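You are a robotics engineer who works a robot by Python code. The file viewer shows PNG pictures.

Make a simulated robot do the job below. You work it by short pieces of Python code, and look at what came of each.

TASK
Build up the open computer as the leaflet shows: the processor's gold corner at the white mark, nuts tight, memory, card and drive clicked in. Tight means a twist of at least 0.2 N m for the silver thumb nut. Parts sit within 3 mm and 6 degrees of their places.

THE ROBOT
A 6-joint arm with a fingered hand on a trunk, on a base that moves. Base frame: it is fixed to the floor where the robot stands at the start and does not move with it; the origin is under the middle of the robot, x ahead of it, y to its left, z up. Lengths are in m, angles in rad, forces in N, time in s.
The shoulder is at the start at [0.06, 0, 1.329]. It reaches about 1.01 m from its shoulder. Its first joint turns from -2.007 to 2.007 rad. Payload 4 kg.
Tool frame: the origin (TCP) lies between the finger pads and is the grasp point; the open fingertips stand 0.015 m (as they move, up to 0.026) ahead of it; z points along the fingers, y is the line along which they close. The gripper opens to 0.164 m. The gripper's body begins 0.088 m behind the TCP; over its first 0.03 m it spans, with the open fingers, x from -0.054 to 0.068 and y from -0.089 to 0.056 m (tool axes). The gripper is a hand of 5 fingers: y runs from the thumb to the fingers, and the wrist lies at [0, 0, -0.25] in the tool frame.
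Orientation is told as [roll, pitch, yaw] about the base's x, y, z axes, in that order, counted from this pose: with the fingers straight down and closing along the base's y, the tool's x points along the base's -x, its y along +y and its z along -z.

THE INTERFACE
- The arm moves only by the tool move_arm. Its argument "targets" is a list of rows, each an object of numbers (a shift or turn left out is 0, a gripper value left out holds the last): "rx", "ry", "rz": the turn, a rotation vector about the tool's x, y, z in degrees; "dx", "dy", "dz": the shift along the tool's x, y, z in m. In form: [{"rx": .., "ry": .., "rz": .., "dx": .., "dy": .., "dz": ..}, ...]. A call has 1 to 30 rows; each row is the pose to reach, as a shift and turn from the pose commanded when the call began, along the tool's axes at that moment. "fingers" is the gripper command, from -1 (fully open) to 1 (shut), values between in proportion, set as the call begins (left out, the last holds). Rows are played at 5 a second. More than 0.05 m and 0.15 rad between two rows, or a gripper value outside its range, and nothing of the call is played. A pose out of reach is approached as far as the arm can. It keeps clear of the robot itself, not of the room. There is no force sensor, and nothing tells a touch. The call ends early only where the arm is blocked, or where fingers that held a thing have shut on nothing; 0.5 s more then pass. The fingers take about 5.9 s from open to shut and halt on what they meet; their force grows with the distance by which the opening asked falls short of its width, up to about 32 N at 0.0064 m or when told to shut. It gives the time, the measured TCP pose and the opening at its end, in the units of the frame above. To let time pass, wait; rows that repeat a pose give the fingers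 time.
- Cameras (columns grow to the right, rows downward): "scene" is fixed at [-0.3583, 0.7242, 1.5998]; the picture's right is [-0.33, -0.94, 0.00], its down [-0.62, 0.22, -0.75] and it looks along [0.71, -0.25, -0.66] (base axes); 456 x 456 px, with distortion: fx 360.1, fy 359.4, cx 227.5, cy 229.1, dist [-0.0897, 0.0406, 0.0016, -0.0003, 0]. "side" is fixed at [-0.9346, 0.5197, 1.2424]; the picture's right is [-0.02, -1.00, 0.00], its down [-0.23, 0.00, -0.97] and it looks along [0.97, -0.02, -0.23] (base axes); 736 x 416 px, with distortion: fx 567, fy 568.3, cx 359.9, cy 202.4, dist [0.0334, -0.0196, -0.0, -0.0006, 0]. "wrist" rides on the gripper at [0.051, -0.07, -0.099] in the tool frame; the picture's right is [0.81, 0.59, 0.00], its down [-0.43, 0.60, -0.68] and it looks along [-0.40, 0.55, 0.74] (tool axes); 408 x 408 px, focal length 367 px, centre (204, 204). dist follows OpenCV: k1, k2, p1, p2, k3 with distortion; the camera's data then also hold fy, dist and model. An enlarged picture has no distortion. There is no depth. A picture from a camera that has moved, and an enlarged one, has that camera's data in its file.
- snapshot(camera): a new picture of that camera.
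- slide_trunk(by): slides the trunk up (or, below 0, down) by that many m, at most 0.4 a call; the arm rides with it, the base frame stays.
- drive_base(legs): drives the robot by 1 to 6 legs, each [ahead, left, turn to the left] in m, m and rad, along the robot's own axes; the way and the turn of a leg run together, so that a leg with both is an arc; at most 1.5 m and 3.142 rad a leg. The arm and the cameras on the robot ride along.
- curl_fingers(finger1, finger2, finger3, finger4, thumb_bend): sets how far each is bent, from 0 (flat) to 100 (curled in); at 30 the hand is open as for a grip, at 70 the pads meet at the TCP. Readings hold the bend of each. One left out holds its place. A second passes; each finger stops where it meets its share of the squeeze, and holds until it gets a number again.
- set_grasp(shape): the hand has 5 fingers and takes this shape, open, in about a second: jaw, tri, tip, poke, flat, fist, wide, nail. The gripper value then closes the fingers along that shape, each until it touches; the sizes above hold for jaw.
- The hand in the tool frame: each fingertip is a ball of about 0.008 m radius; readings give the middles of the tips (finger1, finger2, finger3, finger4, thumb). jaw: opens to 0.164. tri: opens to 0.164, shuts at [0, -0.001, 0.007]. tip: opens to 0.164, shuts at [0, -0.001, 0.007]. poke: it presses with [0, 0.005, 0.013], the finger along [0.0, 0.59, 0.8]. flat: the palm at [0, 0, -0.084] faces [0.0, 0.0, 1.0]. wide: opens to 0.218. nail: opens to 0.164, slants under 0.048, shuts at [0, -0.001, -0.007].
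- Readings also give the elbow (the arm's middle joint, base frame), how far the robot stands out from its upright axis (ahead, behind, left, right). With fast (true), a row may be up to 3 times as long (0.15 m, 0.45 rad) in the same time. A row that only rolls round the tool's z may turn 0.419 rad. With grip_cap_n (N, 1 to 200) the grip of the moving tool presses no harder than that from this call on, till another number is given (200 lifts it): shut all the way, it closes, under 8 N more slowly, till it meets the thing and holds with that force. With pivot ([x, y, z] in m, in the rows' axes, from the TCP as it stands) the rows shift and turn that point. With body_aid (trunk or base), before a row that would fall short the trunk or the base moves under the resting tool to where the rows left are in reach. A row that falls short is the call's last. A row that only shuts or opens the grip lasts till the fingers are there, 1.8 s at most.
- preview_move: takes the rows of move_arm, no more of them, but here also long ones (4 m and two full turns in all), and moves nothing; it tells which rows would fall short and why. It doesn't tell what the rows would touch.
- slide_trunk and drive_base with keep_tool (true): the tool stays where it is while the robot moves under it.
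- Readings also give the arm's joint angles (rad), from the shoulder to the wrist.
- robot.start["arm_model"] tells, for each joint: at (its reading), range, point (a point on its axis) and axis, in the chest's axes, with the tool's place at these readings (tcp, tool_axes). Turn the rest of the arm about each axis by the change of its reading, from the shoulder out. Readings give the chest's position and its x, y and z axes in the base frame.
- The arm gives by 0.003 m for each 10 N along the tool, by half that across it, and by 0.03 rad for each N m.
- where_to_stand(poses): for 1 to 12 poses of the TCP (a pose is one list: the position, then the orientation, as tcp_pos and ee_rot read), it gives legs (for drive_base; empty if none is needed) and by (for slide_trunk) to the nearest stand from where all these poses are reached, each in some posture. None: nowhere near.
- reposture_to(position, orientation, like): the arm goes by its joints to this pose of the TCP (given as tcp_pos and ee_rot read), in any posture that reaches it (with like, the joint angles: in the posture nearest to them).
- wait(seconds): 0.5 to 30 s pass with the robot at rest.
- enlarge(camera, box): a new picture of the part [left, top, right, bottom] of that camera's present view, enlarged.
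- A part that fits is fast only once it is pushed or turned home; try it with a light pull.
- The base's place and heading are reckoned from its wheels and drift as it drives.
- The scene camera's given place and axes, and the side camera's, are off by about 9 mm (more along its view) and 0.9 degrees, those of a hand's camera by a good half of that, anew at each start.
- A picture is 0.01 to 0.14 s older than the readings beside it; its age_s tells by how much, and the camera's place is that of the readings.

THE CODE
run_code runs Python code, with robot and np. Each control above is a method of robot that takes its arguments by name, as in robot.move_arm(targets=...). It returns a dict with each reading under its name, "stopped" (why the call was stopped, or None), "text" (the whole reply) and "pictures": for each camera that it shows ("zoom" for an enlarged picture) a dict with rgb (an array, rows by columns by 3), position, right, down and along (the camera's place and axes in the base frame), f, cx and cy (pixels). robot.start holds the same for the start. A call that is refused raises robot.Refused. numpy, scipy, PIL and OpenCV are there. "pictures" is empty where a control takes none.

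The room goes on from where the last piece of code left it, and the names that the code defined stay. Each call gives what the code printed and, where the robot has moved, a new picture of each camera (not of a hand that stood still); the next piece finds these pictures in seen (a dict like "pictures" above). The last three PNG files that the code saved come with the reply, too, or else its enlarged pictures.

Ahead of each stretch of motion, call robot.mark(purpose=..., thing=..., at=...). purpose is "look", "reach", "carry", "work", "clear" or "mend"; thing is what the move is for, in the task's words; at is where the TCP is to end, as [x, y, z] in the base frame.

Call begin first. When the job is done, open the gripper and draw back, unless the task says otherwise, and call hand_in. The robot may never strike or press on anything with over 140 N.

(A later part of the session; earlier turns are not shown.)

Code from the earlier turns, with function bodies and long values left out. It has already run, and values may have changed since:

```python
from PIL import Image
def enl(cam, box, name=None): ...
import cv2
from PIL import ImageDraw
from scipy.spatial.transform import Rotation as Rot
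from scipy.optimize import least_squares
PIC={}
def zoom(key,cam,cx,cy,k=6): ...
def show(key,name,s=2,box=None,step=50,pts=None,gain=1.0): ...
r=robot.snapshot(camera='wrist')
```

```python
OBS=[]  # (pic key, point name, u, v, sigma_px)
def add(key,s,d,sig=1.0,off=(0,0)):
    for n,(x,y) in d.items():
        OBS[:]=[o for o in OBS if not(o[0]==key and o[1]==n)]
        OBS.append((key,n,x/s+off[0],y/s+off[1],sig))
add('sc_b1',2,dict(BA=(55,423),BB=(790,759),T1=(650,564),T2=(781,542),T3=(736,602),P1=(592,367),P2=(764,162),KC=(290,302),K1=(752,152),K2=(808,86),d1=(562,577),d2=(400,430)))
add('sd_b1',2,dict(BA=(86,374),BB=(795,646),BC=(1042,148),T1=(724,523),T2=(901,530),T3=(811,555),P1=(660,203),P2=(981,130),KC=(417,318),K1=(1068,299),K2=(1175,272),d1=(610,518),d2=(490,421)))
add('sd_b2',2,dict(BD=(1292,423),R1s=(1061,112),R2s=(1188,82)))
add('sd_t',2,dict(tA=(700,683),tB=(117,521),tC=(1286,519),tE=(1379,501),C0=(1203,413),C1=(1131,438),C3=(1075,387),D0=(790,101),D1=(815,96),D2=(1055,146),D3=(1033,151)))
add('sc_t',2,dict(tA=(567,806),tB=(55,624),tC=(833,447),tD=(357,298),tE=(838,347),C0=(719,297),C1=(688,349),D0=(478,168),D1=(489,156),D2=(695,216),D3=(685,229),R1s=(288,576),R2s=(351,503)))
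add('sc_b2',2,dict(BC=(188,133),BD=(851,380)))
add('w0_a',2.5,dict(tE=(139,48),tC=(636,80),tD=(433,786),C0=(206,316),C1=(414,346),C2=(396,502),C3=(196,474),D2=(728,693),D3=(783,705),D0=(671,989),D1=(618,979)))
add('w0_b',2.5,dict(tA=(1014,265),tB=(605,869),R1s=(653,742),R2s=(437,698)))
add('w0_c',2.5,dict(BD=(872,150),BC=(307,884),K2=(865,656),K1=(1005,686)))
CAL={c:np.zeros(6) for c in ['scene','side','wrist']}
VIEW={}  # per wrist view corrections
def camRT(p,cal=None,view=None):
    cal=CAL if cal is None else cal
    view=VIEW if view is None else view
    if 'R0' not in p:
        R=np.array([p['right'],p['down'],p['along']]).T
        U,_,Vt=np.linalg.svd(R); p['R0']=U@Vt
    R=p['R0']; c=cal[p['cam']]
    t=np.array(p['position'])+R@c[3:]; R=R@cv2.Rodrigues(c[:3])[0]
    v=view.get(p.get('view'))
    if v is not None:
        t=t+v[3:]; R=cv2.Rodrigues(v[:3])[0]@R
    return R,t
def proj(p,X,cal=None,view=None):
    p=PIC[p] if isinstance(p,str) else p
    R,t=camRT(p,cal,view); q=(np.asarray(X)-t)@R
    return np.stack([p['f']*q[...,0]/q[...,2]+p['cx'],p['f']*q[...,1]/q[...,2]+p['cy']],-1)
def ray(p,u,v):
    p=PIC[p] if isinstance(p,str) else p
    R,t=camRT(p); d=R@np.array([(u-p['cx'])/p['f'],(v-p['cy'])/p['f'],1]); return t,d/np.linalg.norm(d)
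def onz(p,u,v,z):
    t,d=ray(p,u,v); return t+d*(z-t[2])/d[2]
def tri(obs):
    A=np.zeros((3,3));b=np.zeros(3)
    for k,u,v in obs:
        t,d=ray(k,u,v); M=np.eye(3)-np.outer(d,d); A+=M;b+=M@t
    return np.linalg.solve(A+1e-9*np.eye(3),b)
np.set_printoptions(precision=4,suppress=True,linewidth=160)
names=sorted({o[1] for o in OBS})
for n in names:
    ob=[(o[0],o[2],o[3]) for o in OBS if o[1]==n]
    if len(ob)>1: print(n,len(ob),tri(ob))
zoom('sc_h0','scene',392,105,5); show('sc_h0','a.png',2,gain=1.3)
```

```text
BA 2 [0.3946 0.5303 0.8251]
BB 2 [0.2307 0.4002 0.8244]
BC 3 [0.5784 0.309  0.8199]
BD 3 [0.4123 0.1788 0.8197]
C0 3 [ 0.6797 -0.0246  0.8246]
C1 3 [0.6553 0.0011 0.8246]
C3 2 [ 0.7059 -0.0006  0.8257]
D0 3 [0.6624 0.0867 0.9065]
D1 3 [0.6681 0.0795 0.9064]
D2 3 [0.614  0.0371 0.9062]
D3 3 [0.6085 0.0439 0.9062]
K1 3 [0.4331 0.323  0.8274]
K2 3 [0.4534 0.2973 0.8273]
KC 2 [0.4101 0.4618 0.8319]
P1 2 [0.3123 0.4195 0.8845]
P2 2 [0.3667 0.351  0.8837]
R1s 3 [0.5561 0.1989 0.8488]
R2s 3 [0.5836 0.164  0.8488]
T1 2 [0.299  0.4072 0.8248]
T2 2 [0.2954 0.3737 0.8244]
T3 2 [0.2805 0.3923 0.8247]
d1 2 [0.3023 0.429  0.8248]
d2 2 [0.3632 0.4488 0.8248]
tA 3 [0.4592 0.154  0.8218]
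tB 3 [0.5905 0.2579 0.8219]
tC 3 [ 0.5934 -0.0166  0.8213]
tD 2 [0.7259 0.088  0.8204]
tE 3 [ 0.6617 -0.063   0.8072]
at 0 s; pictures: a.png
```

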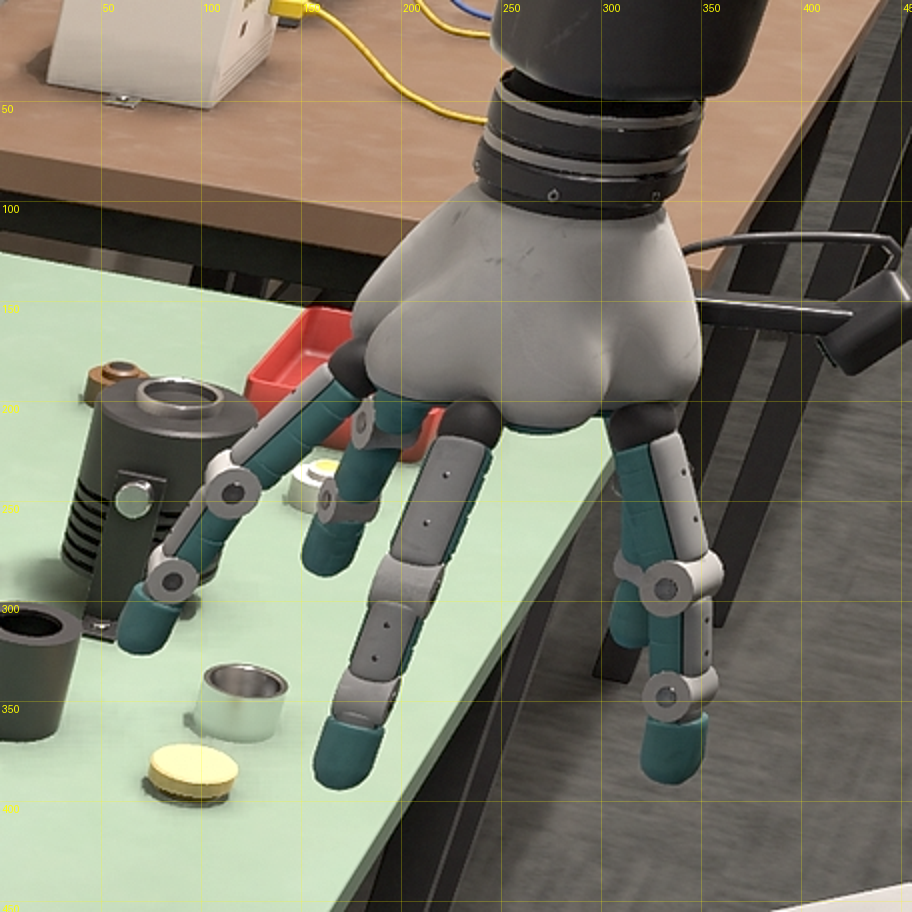

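```python
R_DOWN=np.array([[-1,0,0],[0,1,0],[0,0,-1.]])
def R_of(rpy): return Rot.from_euler('xyz',rpy).as_matrix()@R_DOWN
def rpy_of(R): return Rot.from_matrix(R@R_DOWN.T).as_euler('xyz')
S=robot.start
KNOWN={}
def tips_world(r): return np.array(r['tcp_pos'])+np.array(r['fingertips'])@R_of(r['ee_rot']).T
tw=tips_world(S)
for i in range(5): KNOWN['f0_%d'%i]=(tw[i],0.001)
add('sc_h0',2,{'f0_0':(671,758),'f0_1':(342,764),'f0_2':(143,631),'f0_3':(326,553),'f0_4':(633,625)},1.5)
PLANES={'board':['BA','BB','BC','BD','T1','T2','T3','d1','d2'],'tray':['tA','tB','tC','tD'],'cpu':['C0','C1','C2','C3'],'post':['P1','P2']}
PT={}
from scipy.sparse import lil_matrix
def BA(verbose=True,vs=(0.003,0.0008)):
    cnt={}
    for o in OBS: cnt.setdefault(o[1],[]).append(o)
    inpl={n:k for k,v in PLANES.items() for n in v}
    names=[n for n in cnt if len(cnt[n])>1 or n in KNOWN or n in inpl]
    for n in names:
        if n not in PT:
            if n in KNOWN: PT[n]=KNOWN[n][0].copy()
            elif len(cnt[n])>1: PT[n]=tri([(o[0],o[2],o[3]) for o in cnt[n]])
    for n in names:
        if n not in PT:
            z=np.mean([PT[m][2] for m in PLANES[inpl[n]] if m in PT]); o=cnt[n][0]; PT[n]=onz(o[0],o[2],o[3],z)
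    idx={n:i for i,n in enumerate(names)}
    cams=['scene','side','wrist']
    views=sorted({PIC[o[0]].get('view') for o in OBS if PIC[o[0]].get('view')})
    by={}
    for o in OBS:
        if o[1] in idx: by.setdefault(o[0],[]).append(o)
    by={k:(np.array([idx[o[1]] for o in v]),np.array([[o[2],o[3]] for o in v]),np.array([o[4] for o in v]),v) for k,v in by.items()}
    x0=np.concatenate([CAL[c] for c in cams]+[VIEW.get(v,np.zeros(6)) for v in views]+[PT[n] for n in names])
    nv=18+6*len(views)
    def un(x): return {c:x[6*i:6*i+6] for i,c in enumerate(cams)},{v:x[18+6*i:24+6*i] for i,v in enumerate(views)},x[nv:].reshape(-1,3)
    def res(x):
        cal,vw,P=un(x); r=[]
        for k,(ii,uv,sg,_) in by.items(): r.append(((proj(k,P[ii],cal,vw)-uv)/sg[:,None]).ravel())
        for c in cams:
            f=0.55 if c=='wrist' else 1
            r.append(cal[c]/(f*np.array([.011,.011,.011,.006,.006,.012])))
        for v in vw:
            a,b=VSIG.get(v,vs); r.append(vw[v]/np.array([a]*3+[b]*3))
        for n,(X,s) in KNOWN.items():
            if n in idx: r.append((P[idx[n]]-X)/s)
        for k,v in PLANES.items():
            z=np.array([P[idx[n]][2] for n in v if n in idx]); r.append((z-z.mean())/0.0001)
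        for a,b,c in RIGHT:
            u=P[idx[a]]-P[idx[b]];w=P[idx[c]]-P[idx[b]]; r.append([u@w/np.linalg.norm(u)/np.linalg.norm(w)/0.001])
        return np.concatenate(r)
    s=least_squares(res,x0,x_scale=0.001,loss='soft_l1',f_scale=2.0)
    cal,vw,P=un(s.x); CAL.update(cal); VIEW.update(vw)
    for n in names: PT[n]=P[idx[n]]
    cov=np.linalg.pinv(s.jac.T@s.jac); sd=np.sqrt(np.diag(cov))
    if verbose:
        for i,c in enumerate(cams): print(c,CAL[c],'sd',sd[6*i:6*i+6])
        for v in views: print(v,VIEW[v])
        for k,(ii,uv,sg,v) in by.items():
            e=proj(k,P[ii])-uv; n=np.linalg.norm(e,axis=1)
            print(k,len(n),'rms %.2f'%np.sqrt((n**2).mean()),[(v[j][1],e[j].round(1)) for j in range(len(n)) if n[j]>2*sg[j]])
    return {n:sd[nv+3*idx[n]:nv+3*idx[n]+3] for n in names}
VSIG={}
RIGHT=[('BA','BB','BD'),('BB','BD','BC'),('BD','BC','BA'),('tA','tB','tD'),('tB','tA','tC'),('tA','tC','tD')]
for k in ['w0_a','w0_b','w0_c']: PIC[k]['view']='w0'
sd=BA()
for n in PT: print(n,PT[n],sd[n])
```

```text
scene [ 0.0026 -0.0009  0.001  -0.006  -0.0058  0.0089] sd [0.0022 0.0029 0.0027 0.0036 0.0032 0.0061]
side [-0.0001 -0.0036 -0.0066 -0.0011 -0.0012  0.0047] sd [0.0014 0.003  0.0016 0.0044 0.0027 0.0077]
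wrist [-0.0009 -0.0011 -0.0047 -0.0021  0.006   0.0022] sd [0.0035 0.0043 0.0035 0.0034 0.0022 0.0016]
w0 [-0.0004 -0.0009  0.0006  0.0002  0.0001  0.0002]
sc_b1 12 rms 0.28 []
sd_b1 13 rms 0.32 []
sd_b2 3 rms 0.40 []
sd_t 11 rms 0.30 []
sc_t 13 rms 0.39 []
sc_b2 2 rms 0.61 []
w0_a 11 rms 0.27 []
w0_b 4 rms 0.40 []
w0_c 4 rms 0.29 []
sc_h0 5 rms 0.91 []
BA [0.4116 0.5339 0.8219] [0.0038 0.0032 0.0029]
BB [0.2463 0.4027 0.8219] [0.0033 0.0027 0.0029]
T1 [0.3154 0.4099 0.8219] [0.0034 0.0027 0.0029]
T2 [0.3114 0.3762 0.8219] [0.0033 0.0026 0.0029]
T3 [0.2966 0.3949 0.8219] [0.0033 0.0027 0.0029]
P1 [0.3277 0.4226 0.8825] [0.0035 0.0027 0.0027]
P2 [0.3816 0.3542 0.8825] [0.0034 0.0026 0.0027]
KC [0.4266 0.4651 0.8293] [0.0039 0.003  0.003 ]
K1 [0.4407 0.3275 0.8293] [0.0034 0.0026 0.0029]
K2 [0.461  0.3019 0.8293] [0.0034 0.0026 0.0029]
d1 [0.3186 0.4318 0.8219] [0.0034 0.0028 0.0029]
d2 [0.3797 0.4519 0.8219] [0.0036 0.0029 0.0029]
BC [0.5858 0.3142 0.8219] [0.0037 0.0027 0.0029]
BD [0.4206 0.1831 0.8219] [0.003  0.0024 0.0029]
R1s [0.564  0.2042 0.851 ] [0.0034 0.0025 0.0027]
R2s [0.5916 0.1693 0.8511] [0.0034 0.0025 0.0027]
tA [0.4672 0.1587 0.8241] [0.0031 0.0024 0.0029]
tB [0.5986 0.2631 0.824 ] [0.0037 0.0026 0.0029]
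tC [ 0.6023 -0.0115  0.824 ] [0.0032 0.0026 0.0029]
tE [ 0.671  -0.0579  0.8098] [0.0035 0.0027 0.003 ]
C0 [ 0.6889 -0.0192  0.8272] [0.0036 0.0027 0.0029]
C1 [0.6642 0.0063 0.8272] [0.0035 0.0026 0.0029]
C3 [0.7146 0.005  0.8272] [0.0038 0.0027 0.0029]
D0 [0.6707 0.0925 0.909 ] [0.0035 0.0025 0.0025]
D1 [0.6764 0.0853 0.909 ] [0.0035 0.0026 0.0025]
D2 [0.6223 0.0428 0.9087] [0.0032 0.0025 0.0025]
D3 [0.6168 0.0496 0.9087] [0.0032 0.0025 0.0025]
tD [0.7338 0.0929 0.824 ] [0.0039 0.0027 0.0029]
f0_0 [ 0.4059 -0.1497  1.1054] [0.0009 0.0009 0.0008]
f0_1 [ 0.4393 -0.0481  1.1055] [0.0009 0.0009 0.0008]
f0_2 [ 0.5448 -0.0478  1.1055] [0.0009 0.0009 0.0008]
f0_3 [ 0.5769 -0.1487  1.1057] [0.0009 0.0009 0.0008]
f0_4 [ 0.4923 -0.2108  1.1047] [0.0009 0.0009 0.0008]
C2 [0.6896 0.0309 0.8272] [0.0037 0.0027 0.0029]
at 0 s; pictures: none, as the robot has not moved
```

```python
zoom('sc_c','scene',152,237); zoom('sd_c','side',295,232)
zoom('sc_n1','scene',152,356); zoom('sc_n2','scene',69,331); zoom('sd_n','side',198,282)
a=show('sc_c','a.png',4,[130,160,330,310],25); b=show('sd_c','b.png',4,[250,140,480,290],25)
def stack(ims,name,horiz=True):
    if horiz:
        o=Image.new('RGB',(sum(i.size[0] for i in ims),max(i.size[1] for i in ims)));x=0
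        for i in ims: o.paste(i,(x,0)); x+=i.size[0]
    else:
        o=Image.new('RGB',(max(i.size[0] for i in ims),sum(i.size[1] for i in ims)));y=0
        for i in ims: o.paste(i,(0,y)); y+=i.size[1]
    o.save(name); return o
stack([stack([show('sc_n1','/tmp/t.png',2),show('sc_n2','/tmp/t.png',2)],'/tmp/t.png'),show('sd_n','/tmp/t.png',2)],'c.png',False)
```

```text
at 0 s; pictures: b.png, t.png, c.png
```

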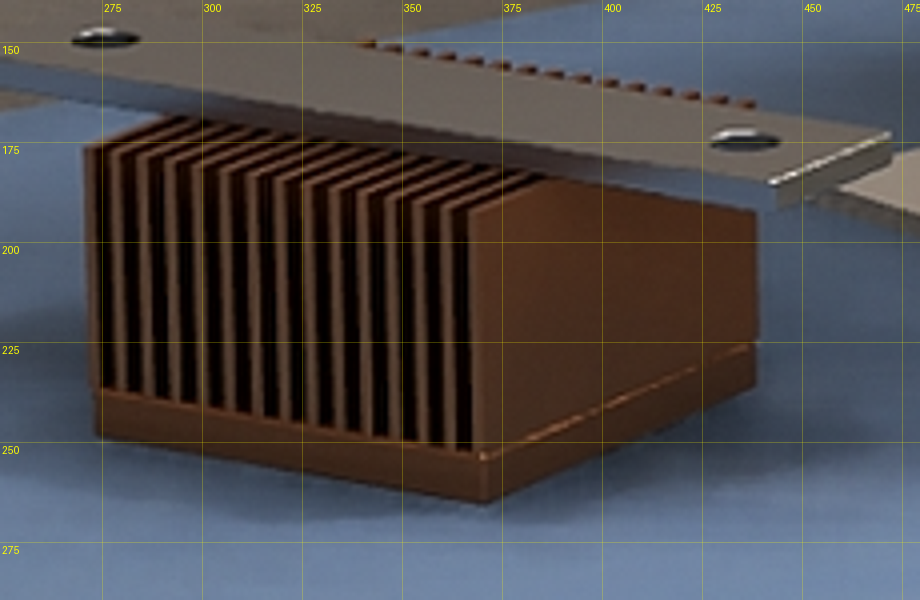

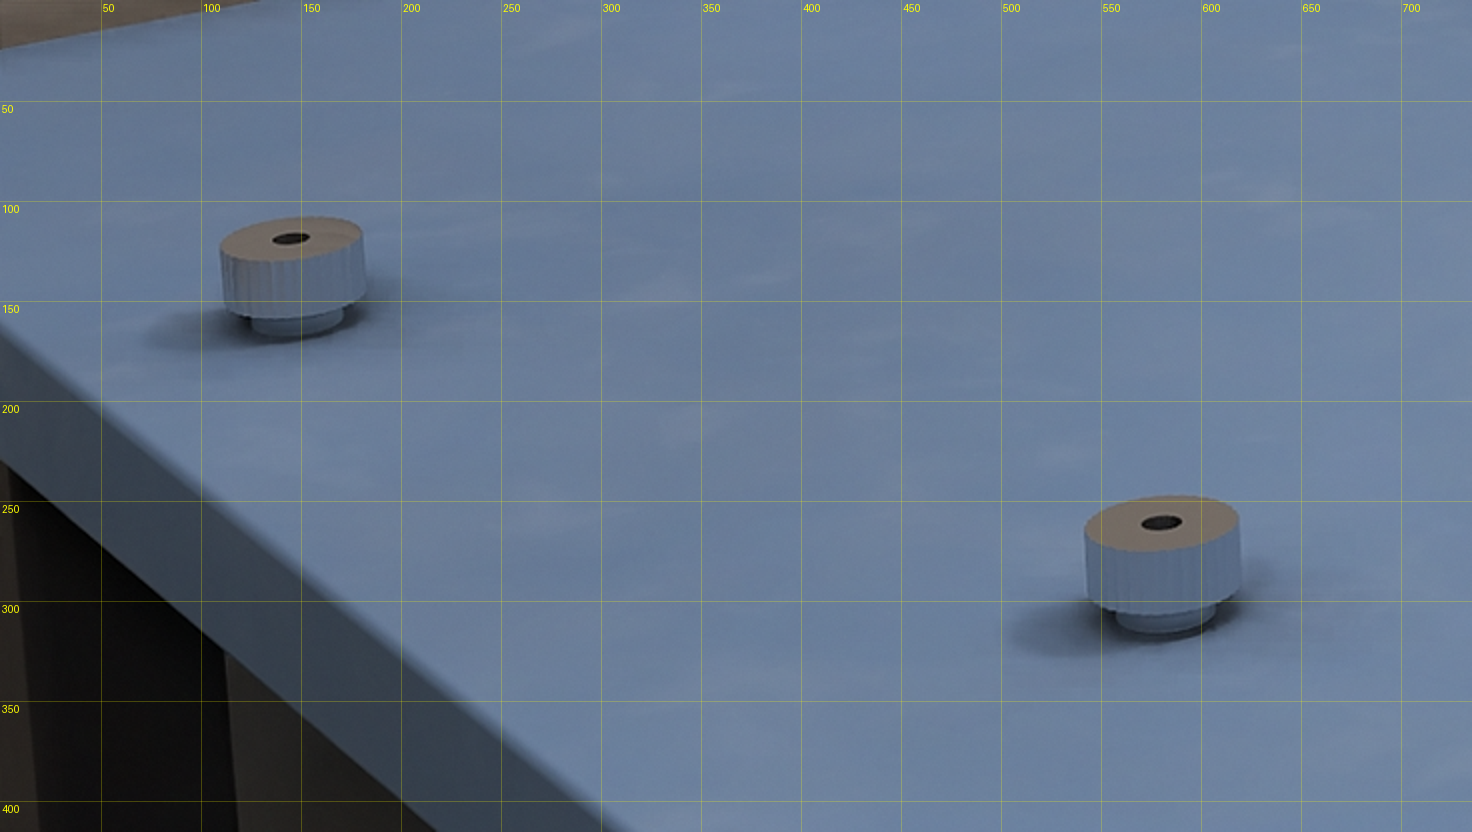

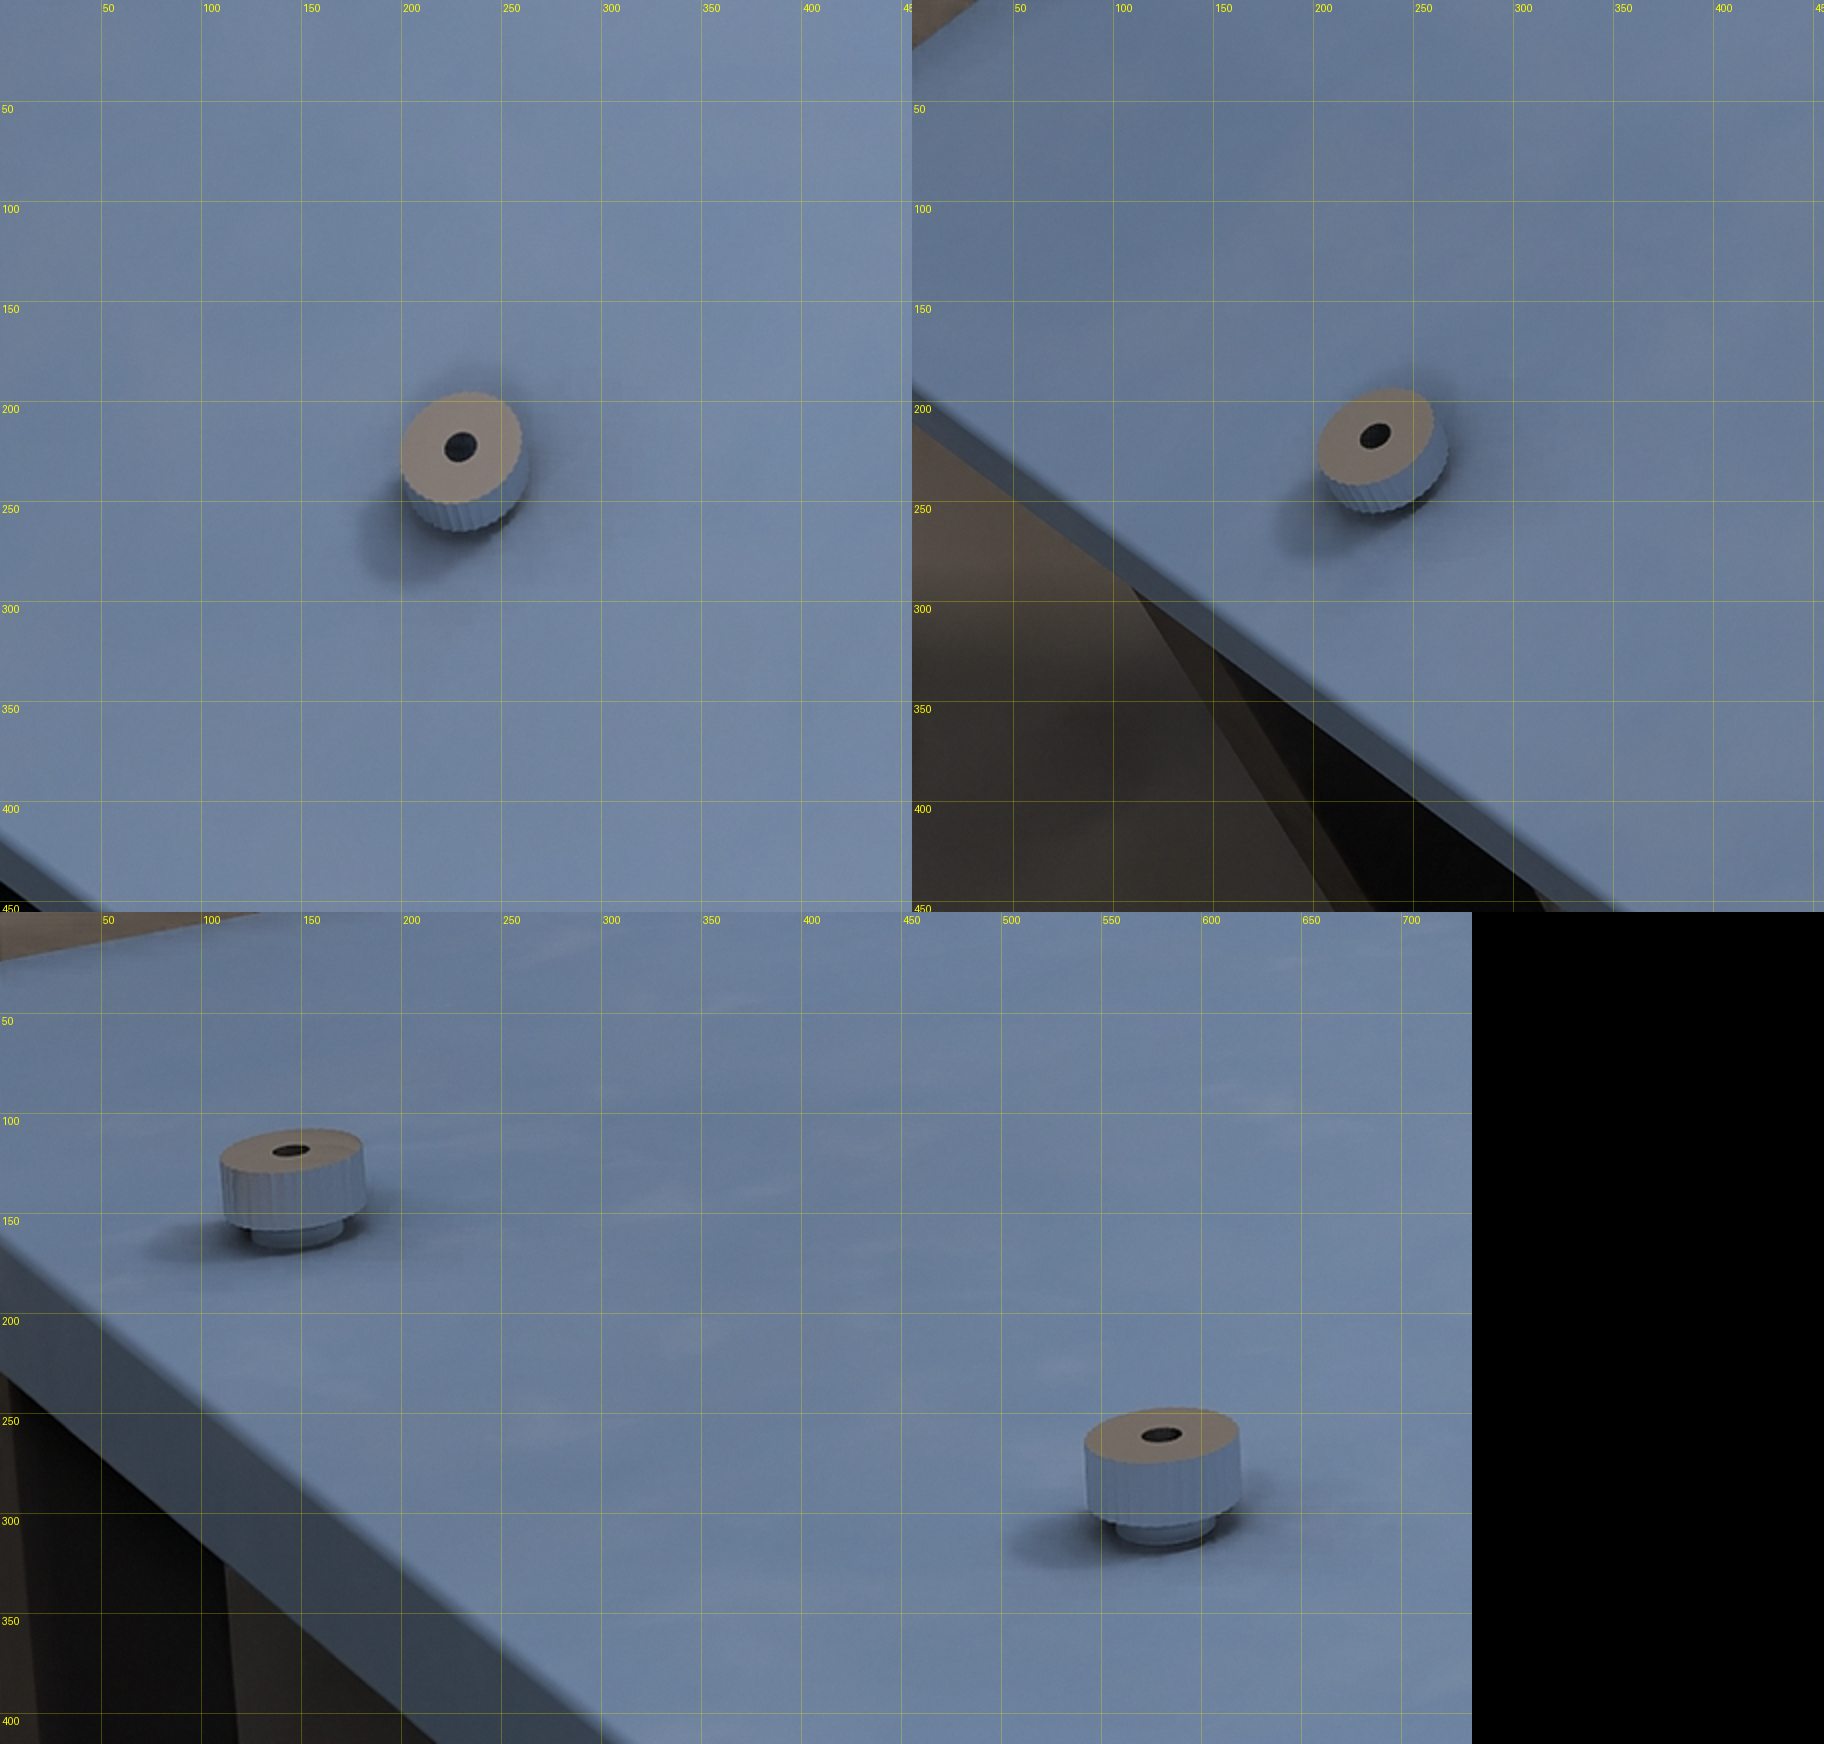

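```python
add('sd_n',2,dict(N2=(291,238),N1=(1161.5,522.5)))
add('sc_n1',2,dict(N1=(460.5,447))); add('sc_n2',2,dict(N2=(1375-912,435.5)))
PLANES['nut']=['N1','N2']
def show(key,name=None,s=2,box=None,step=0,pts=None,gain=1.0,segs=None,labels=None):
    p=PIC[key] if isinstance(key,str) else key
    a=p['rgb']
    if gain!=1.0: a=(255*(a/255.)**(1/gain)).astype(np.uint8)
    if box is None: box=[0,0,a.shape[1],a.shape[0]]
    l,t,r,b=[int(v) for v in box]
    im=Image.fromarray(a).crop((l,t,r,b)).resize((int((r-l)*s),int((b-t)*s)),Image.BICUBIC)
    d=ImageDraw.Draw(im,'RGBA')
    if pts is not None:
        for i,(x,y) in enumerate(pts):
            X=(x-l)*s-.5;Y=(y-t)*s-.5
            if abs(X)>5000 or abs(Y)>5000: continue
            d.line([(X-4,Y),(X+4,Y)],fill=(255,0,255,255)); d.line([(X,Y-4),(X,Y+4)],fill=(255,0,255,255))
            if labels: d.text((X+5,Y+2),str(labels[i]),fill=(255,255,0,255))
    if segs is not None:
        for sg in segs:
            col=sg[2] if len(sg)>2 else (0,255,255,200)
            q=[((x-l)*s-.5,(y-t)*s-.5) for x,y in sg[:2]]
            if np.abs(q).max()<20000: d.line(q,fill=col)
    if name: im.save(name)
    return im
show('sc_c','a.png',4,[110,150,350,310],gain=1.3); show('sd_c','b.png',4,[220,130,500,290],gain=1.3)
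zoom('sc_full','scene',228,228,1); zoom('sd_full','side',368,208,1)
stack([show('sc_full',None,2),show('sd_full',None,2)],'c.png',False)
```

```text
at 0 s; pictures: a.png, b.png, c.png
```

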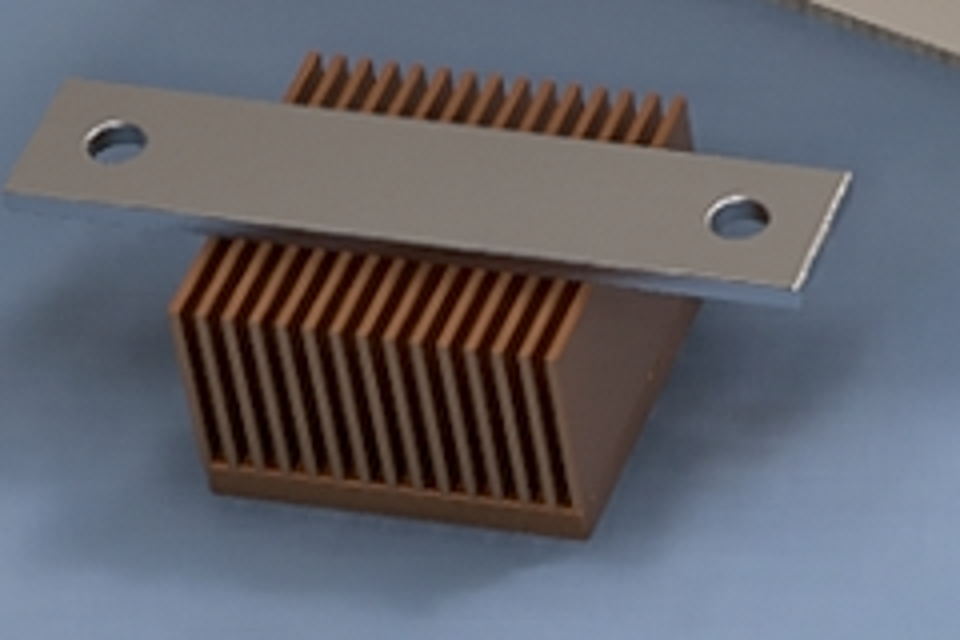

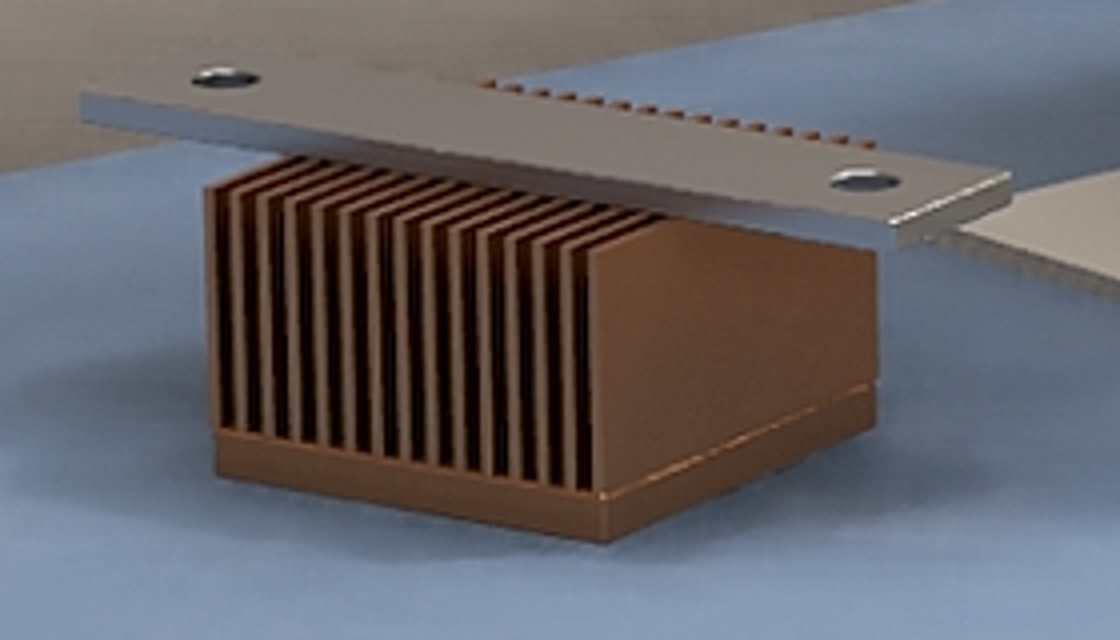

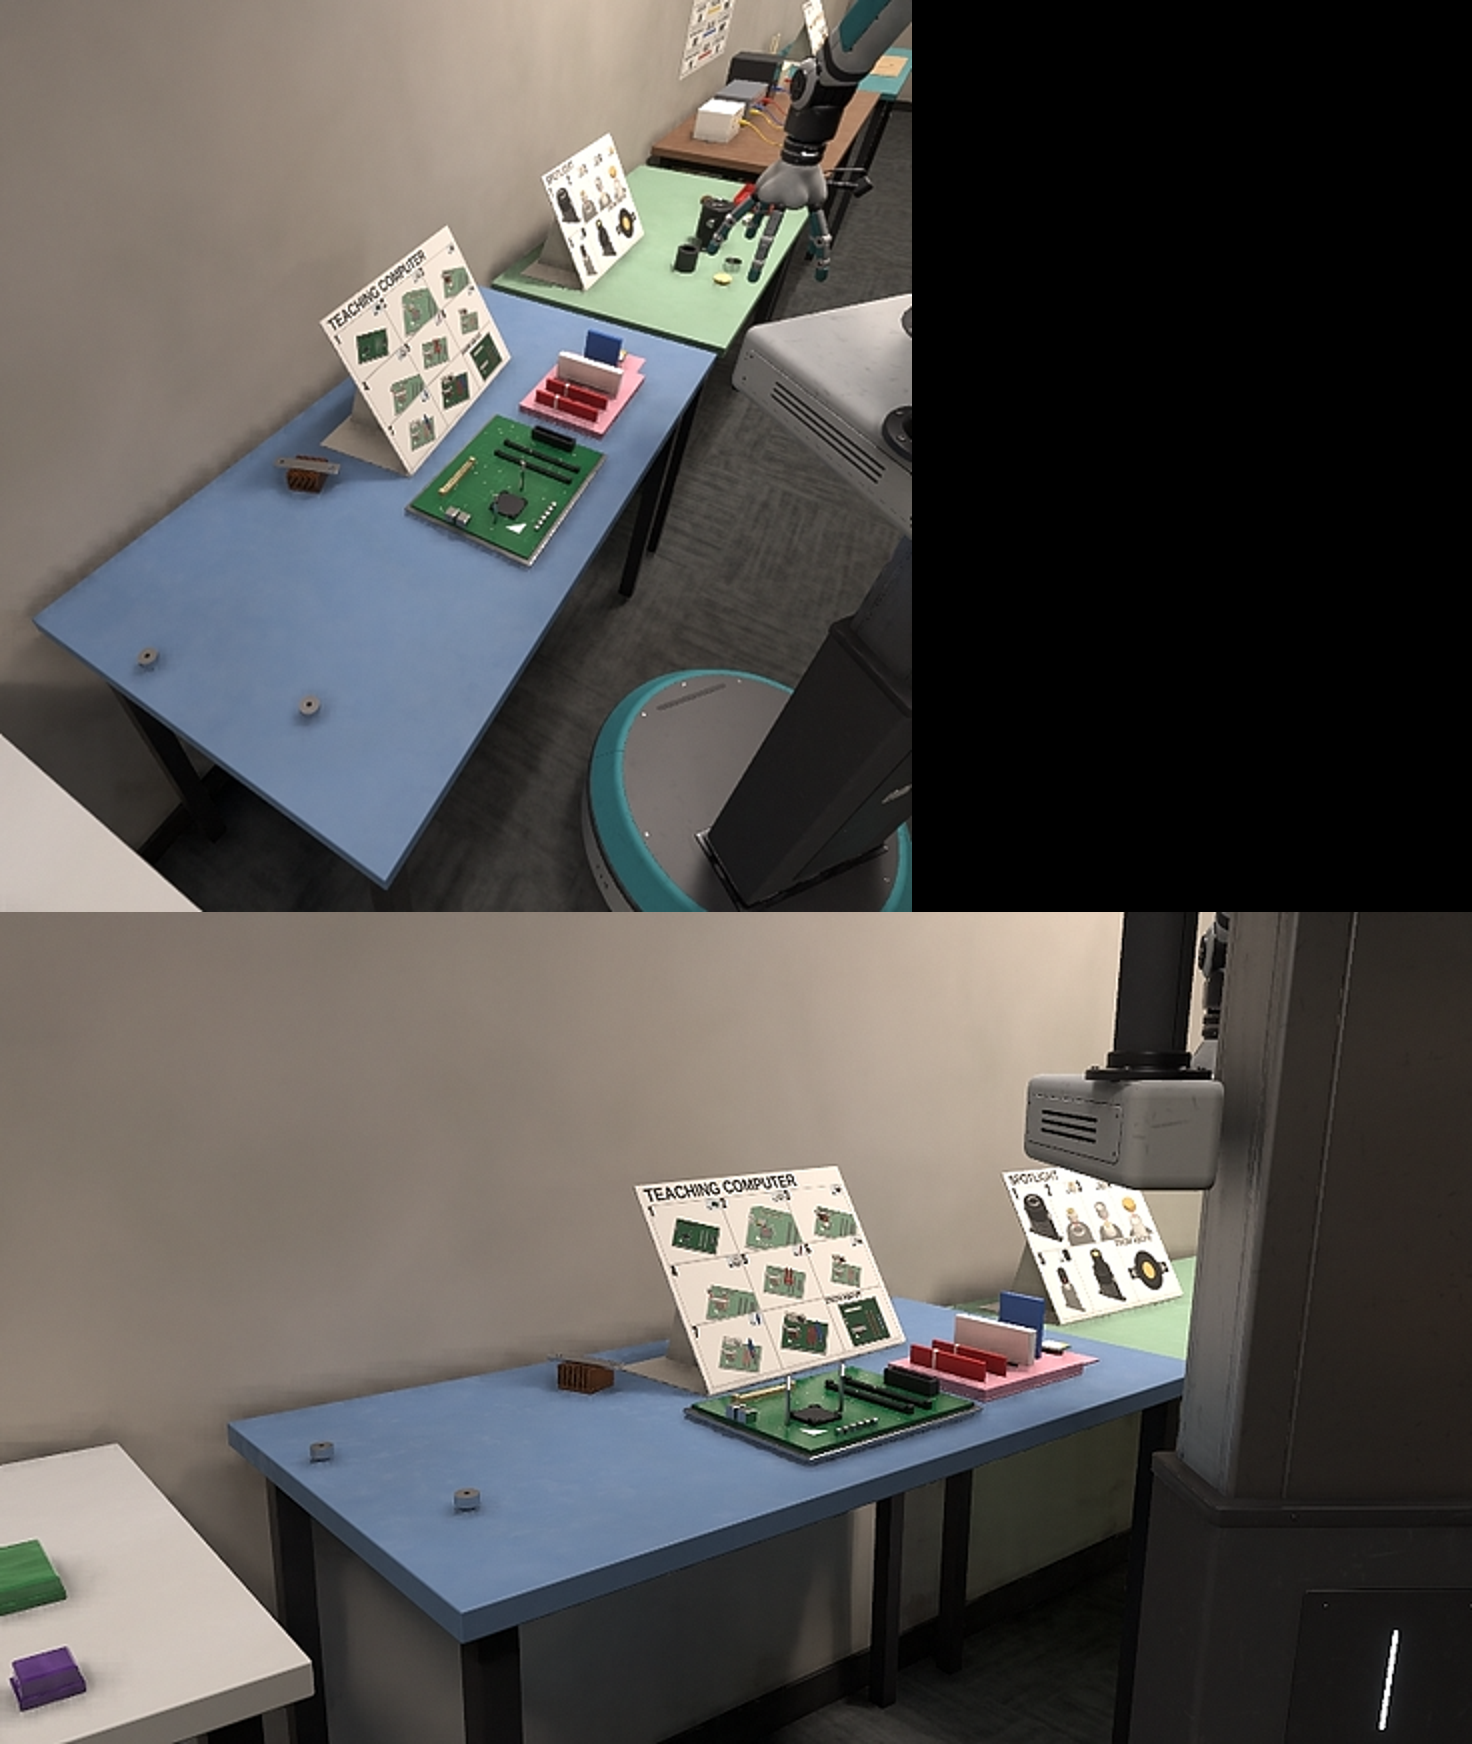

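```python
add('sc_c',4,dict(H1=(115,141),H2=(737,217),cb1=(5,190),cb2=(798,291),cb3=(852,172),cb4=(68,78),cf1=(170,312),cf2=(556,360),cf3=(687,98),cg1=(212,493),cg2=(588,539)),off=(110,150))
add('sd_c',4,dict(H1=(226,78),H2=(866,180),cb1=(80,93),cb2=(894,224),cb3=(1013,172),cf1=(204,188),cf2=(601,252),cf3=(877,142),cg1=(216,476),cg2=(606,544)),off=(220,130))
add('sc_full',2,dict(TBL1=(386,881),TBL2=(33,620),L1=(320,321),L2=(447,226),L3=(511,357),L4=(411,474)),0.7)
add('sd_full',2,dict(TBL1=(463,1612-912),TBL2=(228,1422-912),L1=(635,1186-912),L2=(837,1166-912),L3=(905,1342-912),L4=(709,1394-912)),0.7)
PLANES['bar']=['H1','H2','cb1','cb2','cb3','cb4']; PLANES['fin']=['cf1','cf2','cf3']; PLANES['table']=['cg1','cg2','TBL1','TBL2']
sd=BA()
def frame():
    global O_B,R_B,TH
    n=(PT['BA']-PT['BB'])+(PT['BC']-PT['BD']); s=(PT['BB']-PT['BD'])+(PT['BA']-PT['BC'])
    TH=(np.arctan2(n[1],n[0])*0.36+(np.arctan2(s[1],s[0])-np.pi/2)*0.64)
    R_B=Rot.from_euler('z',TH).as_matrix(); O_B=np.mean([PT[k] for k in ['BA','BB','BC','BD']],0)
def toB(X): return (np.asarray(X)-O_B)@R_B
def frB(q): return np.asarray(q)@R_B.T+O_B
frame(); print(np.degrees(TH),O_B,'robot',toB([0,0,0]))
for n in PT: print(n,PT[n],(toB(PT[n])*1000).round(1))
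```

```text
scene [ 0.0025 -0.001   0.0008 -0.0059 -0.0057  0.0088] sd [0.002  0.0027 0.0025 0.0035 0.003  0.0059]
side [-0.0001 -0.0033 -0.0067 -0.0014 -0.001   0.0053] sd [0.0012 0.003  0.0014 0.0044 0.0024 0.0075]
wrist [-0.0008 -0.0007 -0.0047 -0.0022  0.006   0.0022] sd [0.0034 0.0042 0.0035 0.0034 0.0022 0.0016]
w0 [-0.0003 -0.0008  0.0007  0.0002  0.0001  0.0002]
sc_b1 12 rms 0.28 []
sd_b1 13 rms 0.32 []
sd_b2 3 rms 0.43 []
sd_t 11 rms 0.30 []
sc_t 13 rms 0.39 []
sc_b2 2 rms 0.62 []
w0_a 11 rms 0.26 []
w0_b 4 rms 0.40 []
w0_c 4 rms 0.28 []
sc_h0 5 rms 0.92 []
sd_n 2 rms 0.18 []
sc_n1 1 rms 0.14 []
sc_n2 1 rms 0.09 []
sc_c 11 rms 0.20 []
sd_c 10 rms 0.25 []
sc_full 6 rms 0.34 []
sd_full 6 rms 0.29 []
38.43311420221488 [0.4158 0.3585 0.822 ] robot [-0.5486 -0.0223 -0.822 ]
BA [0.4113 0.5338 0.822 ] [105.4 140.2  -0. ]
BB [0.2461 0.4028 0.822 ] [-105.4  140.2   -0. ]
T1 [0.3152 0.4099 0.822 ] [-46.9 102.8   0. ]
T2 [0.3112 0.3762 0.822 ] [-70.9  78.9   0. ]
T3 [0.2964 0.3949 0.822 ] [-70.9 102.8   0. ]
P1 [0.3274 0.4226 0.8826] [-29.4 105.2  60.6]
P2 [0.3814 0.3543 0.8826] [-29.6  18.1  60.6]
KC [0.4264 0.4651 0.8294] [74.5 76.9  7.4]
K1 [0.4405 0.3275 0.8294] [  0.1 -39.6   7.4]
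K2 [0.4608 0.3019 0.8294] [  0.1 -72.3   7.4]
d1 [0.3183 0.4318 0.822 ] [-30.8 118.    0. ]
d2 [0.3794 0.4519 0.822 ] [29.6 95.8  0. ]
BC [0.5855 0.3142 0.822 ] [ 105.4 -140.2    0. ]
BD [0.4204 0.1831 0.822 ] [-105.4 -140.2   -0. ]
R1s [0.5638 0.2042 0.8511] [  20.  -212.8   29.1]
R2s [0.5914 0.1694 0.8511] [  20.  -257.3   29.1]
tA [0.467  0.1587 0.8241] [ -84.1 -188.3    2.1]
tB [0.5983 0.2631 0.8241] [  83.7 -188.1    2.1]
tC [ 0.6021 -0.0114  0.8241] [ -84.  -405.6    2.1]
tE [ 0.6708 -0.0578  0.8099] [ -59.  -484.6  -12.1]
C0 [ 0.6887 -0.0191  0.8273] [ -20.9 -465.4    5.3]
C1 [0.664  0.0064 0.8273] [ -24.5 -430.     5.3]
C3 [0.7144 0.0051 0.8273] [  14.2 -462.4    5.3]
D0 [0.6705 0.0926 0.909 ] [  34.2 -366.6   87. ]
D1 [0.6762 0.0853 0.909 ] [  34.2 -375.8   87. ]
D2 [0.6221 0.0428 0.9087] [ -34.6 -375.5   86.7]
D3 [0.6167 0.0496 0.9087] [ -34.7 -366.8   86.7]
tD [0.7336 0.093  0.8241] [  83.9 -405.5    2.1]
f0_0 [ 0.4059 -0.1497  1.1054] [-323.7 -391.9  283.4]
f0_1 [ 0.4393 -0.0481  1.1055] [-234.4 -333.1  283.5]
f0_2 [ 0.5448 -0.0478  1.1055] [-151.5 -398.4  283.5]
f0_3 [ 0.5769 -0.1487  1.1057] [-189.1 -497.4  283.7]
f0_4 [ 0.4923 -0.2108  1.1047] [-294.  -493.5  282.7]
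C2 [0.6894 0.031  0.8273] [  10.7 -426.6    5.3]
N2 [0.26   0.9368 0.8218] [237.4 549.8  -0.2]
N1 [0.1217 0.7507 0.8218] [ 13.4 490.   -0.2]
H1 [0.5601 0.7139 0.8434] [333.9 188.7  21.4]
H2 [0.5171 0.6383 0.8434] [253.3 156.2  21.4]
cb1 [0.5547 0.7294 0.8434] [339.4 204.3  21.4]
cb2 [0.4999 0.6339 0.8434] [237.  163.5  21.4]
cb3 [0.5208 0.6222 0.8434] [246.2 141.4  21.4]
cf1 [0.5278 0.7123 0.8396] [307.7 207.6  17.6]
cf2 [0.5016 0.666  0.8396] [258.4 187.5  17.6]
cf3 [0.5476 0.6394 0.8396] [277.8 138.2  17.6]
cg1 [0.5283 0.712  0.8061] [307.9 207.  -15.9]
cg2 [0.5026 0.6661 0.8061] [259.2 187.  -15.9]
TBL1 [-0.0917  0.7118  0.8061] [-177.9  592.2  -15.9]
TBL2 [0.3852 1.0899 0.8061] [430.7 592.  -15.9]
L1 [0.5994 0.6115 1.0677] [301.1  84.1 245.7]
L2 [0.8759 0.3096 1.0688] [ 330.  -324.3  246.8]
L3 [0.7735 0.2071 0.8095] [ 186.1 -340.9  -12.5]
L4 [0.4921 0.5112 0.8106] [154.6  72.2 -11.4]
cb4 [0.5751 0.7179 0.8434] [348.2 182.6  21.4]
at 0 s; pictures: none, as the robot has not moved
```

```python
for nm,a,b in [('chest top FL',(748,327),(1030,1078-912)),('chest bot FL',(733,385),(1026,1150-912)),('col',(832,625),(1153,1455-912))]:
    print(nm,tri([('sc_full',a[0]/2,a[1]/2),('sd_full',b[0]/2,b[1]/2)]))
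print('table right corner',toB(onz('sc_full',716/2,354/2,0.806)))
print('leg foot',toB(onz('sc_full',626/2,597/2,0.0)))
show('sc_b1','a.png',7,[262,150,412,275],gain=1.9); show('sd_b1','b.png',7,[315,170,505,265],gain=1.9)
zoom('w0_d','wrist',143,169,6); PIC['w0_d']['view']='w0'
stack([show('sd_t',None,7,[505,180,625,255],gain=1.2),show('w0_d',None,3,[90,100,320,300],gain=1.2)],'c.png')
```

```text
chest top FL [0.1587 0.2142 1.2211]
chest bot FL [0.1491 0.2175 1.1538]
col [-0.0436  0.1492  0.9214]
table right corner [-0.1773 -0.5914 -0.016 ]
leg foot [-0.1351 -0.538  -0.822 ]
at 0 s; pictures: a.png, b.png, c.png
```

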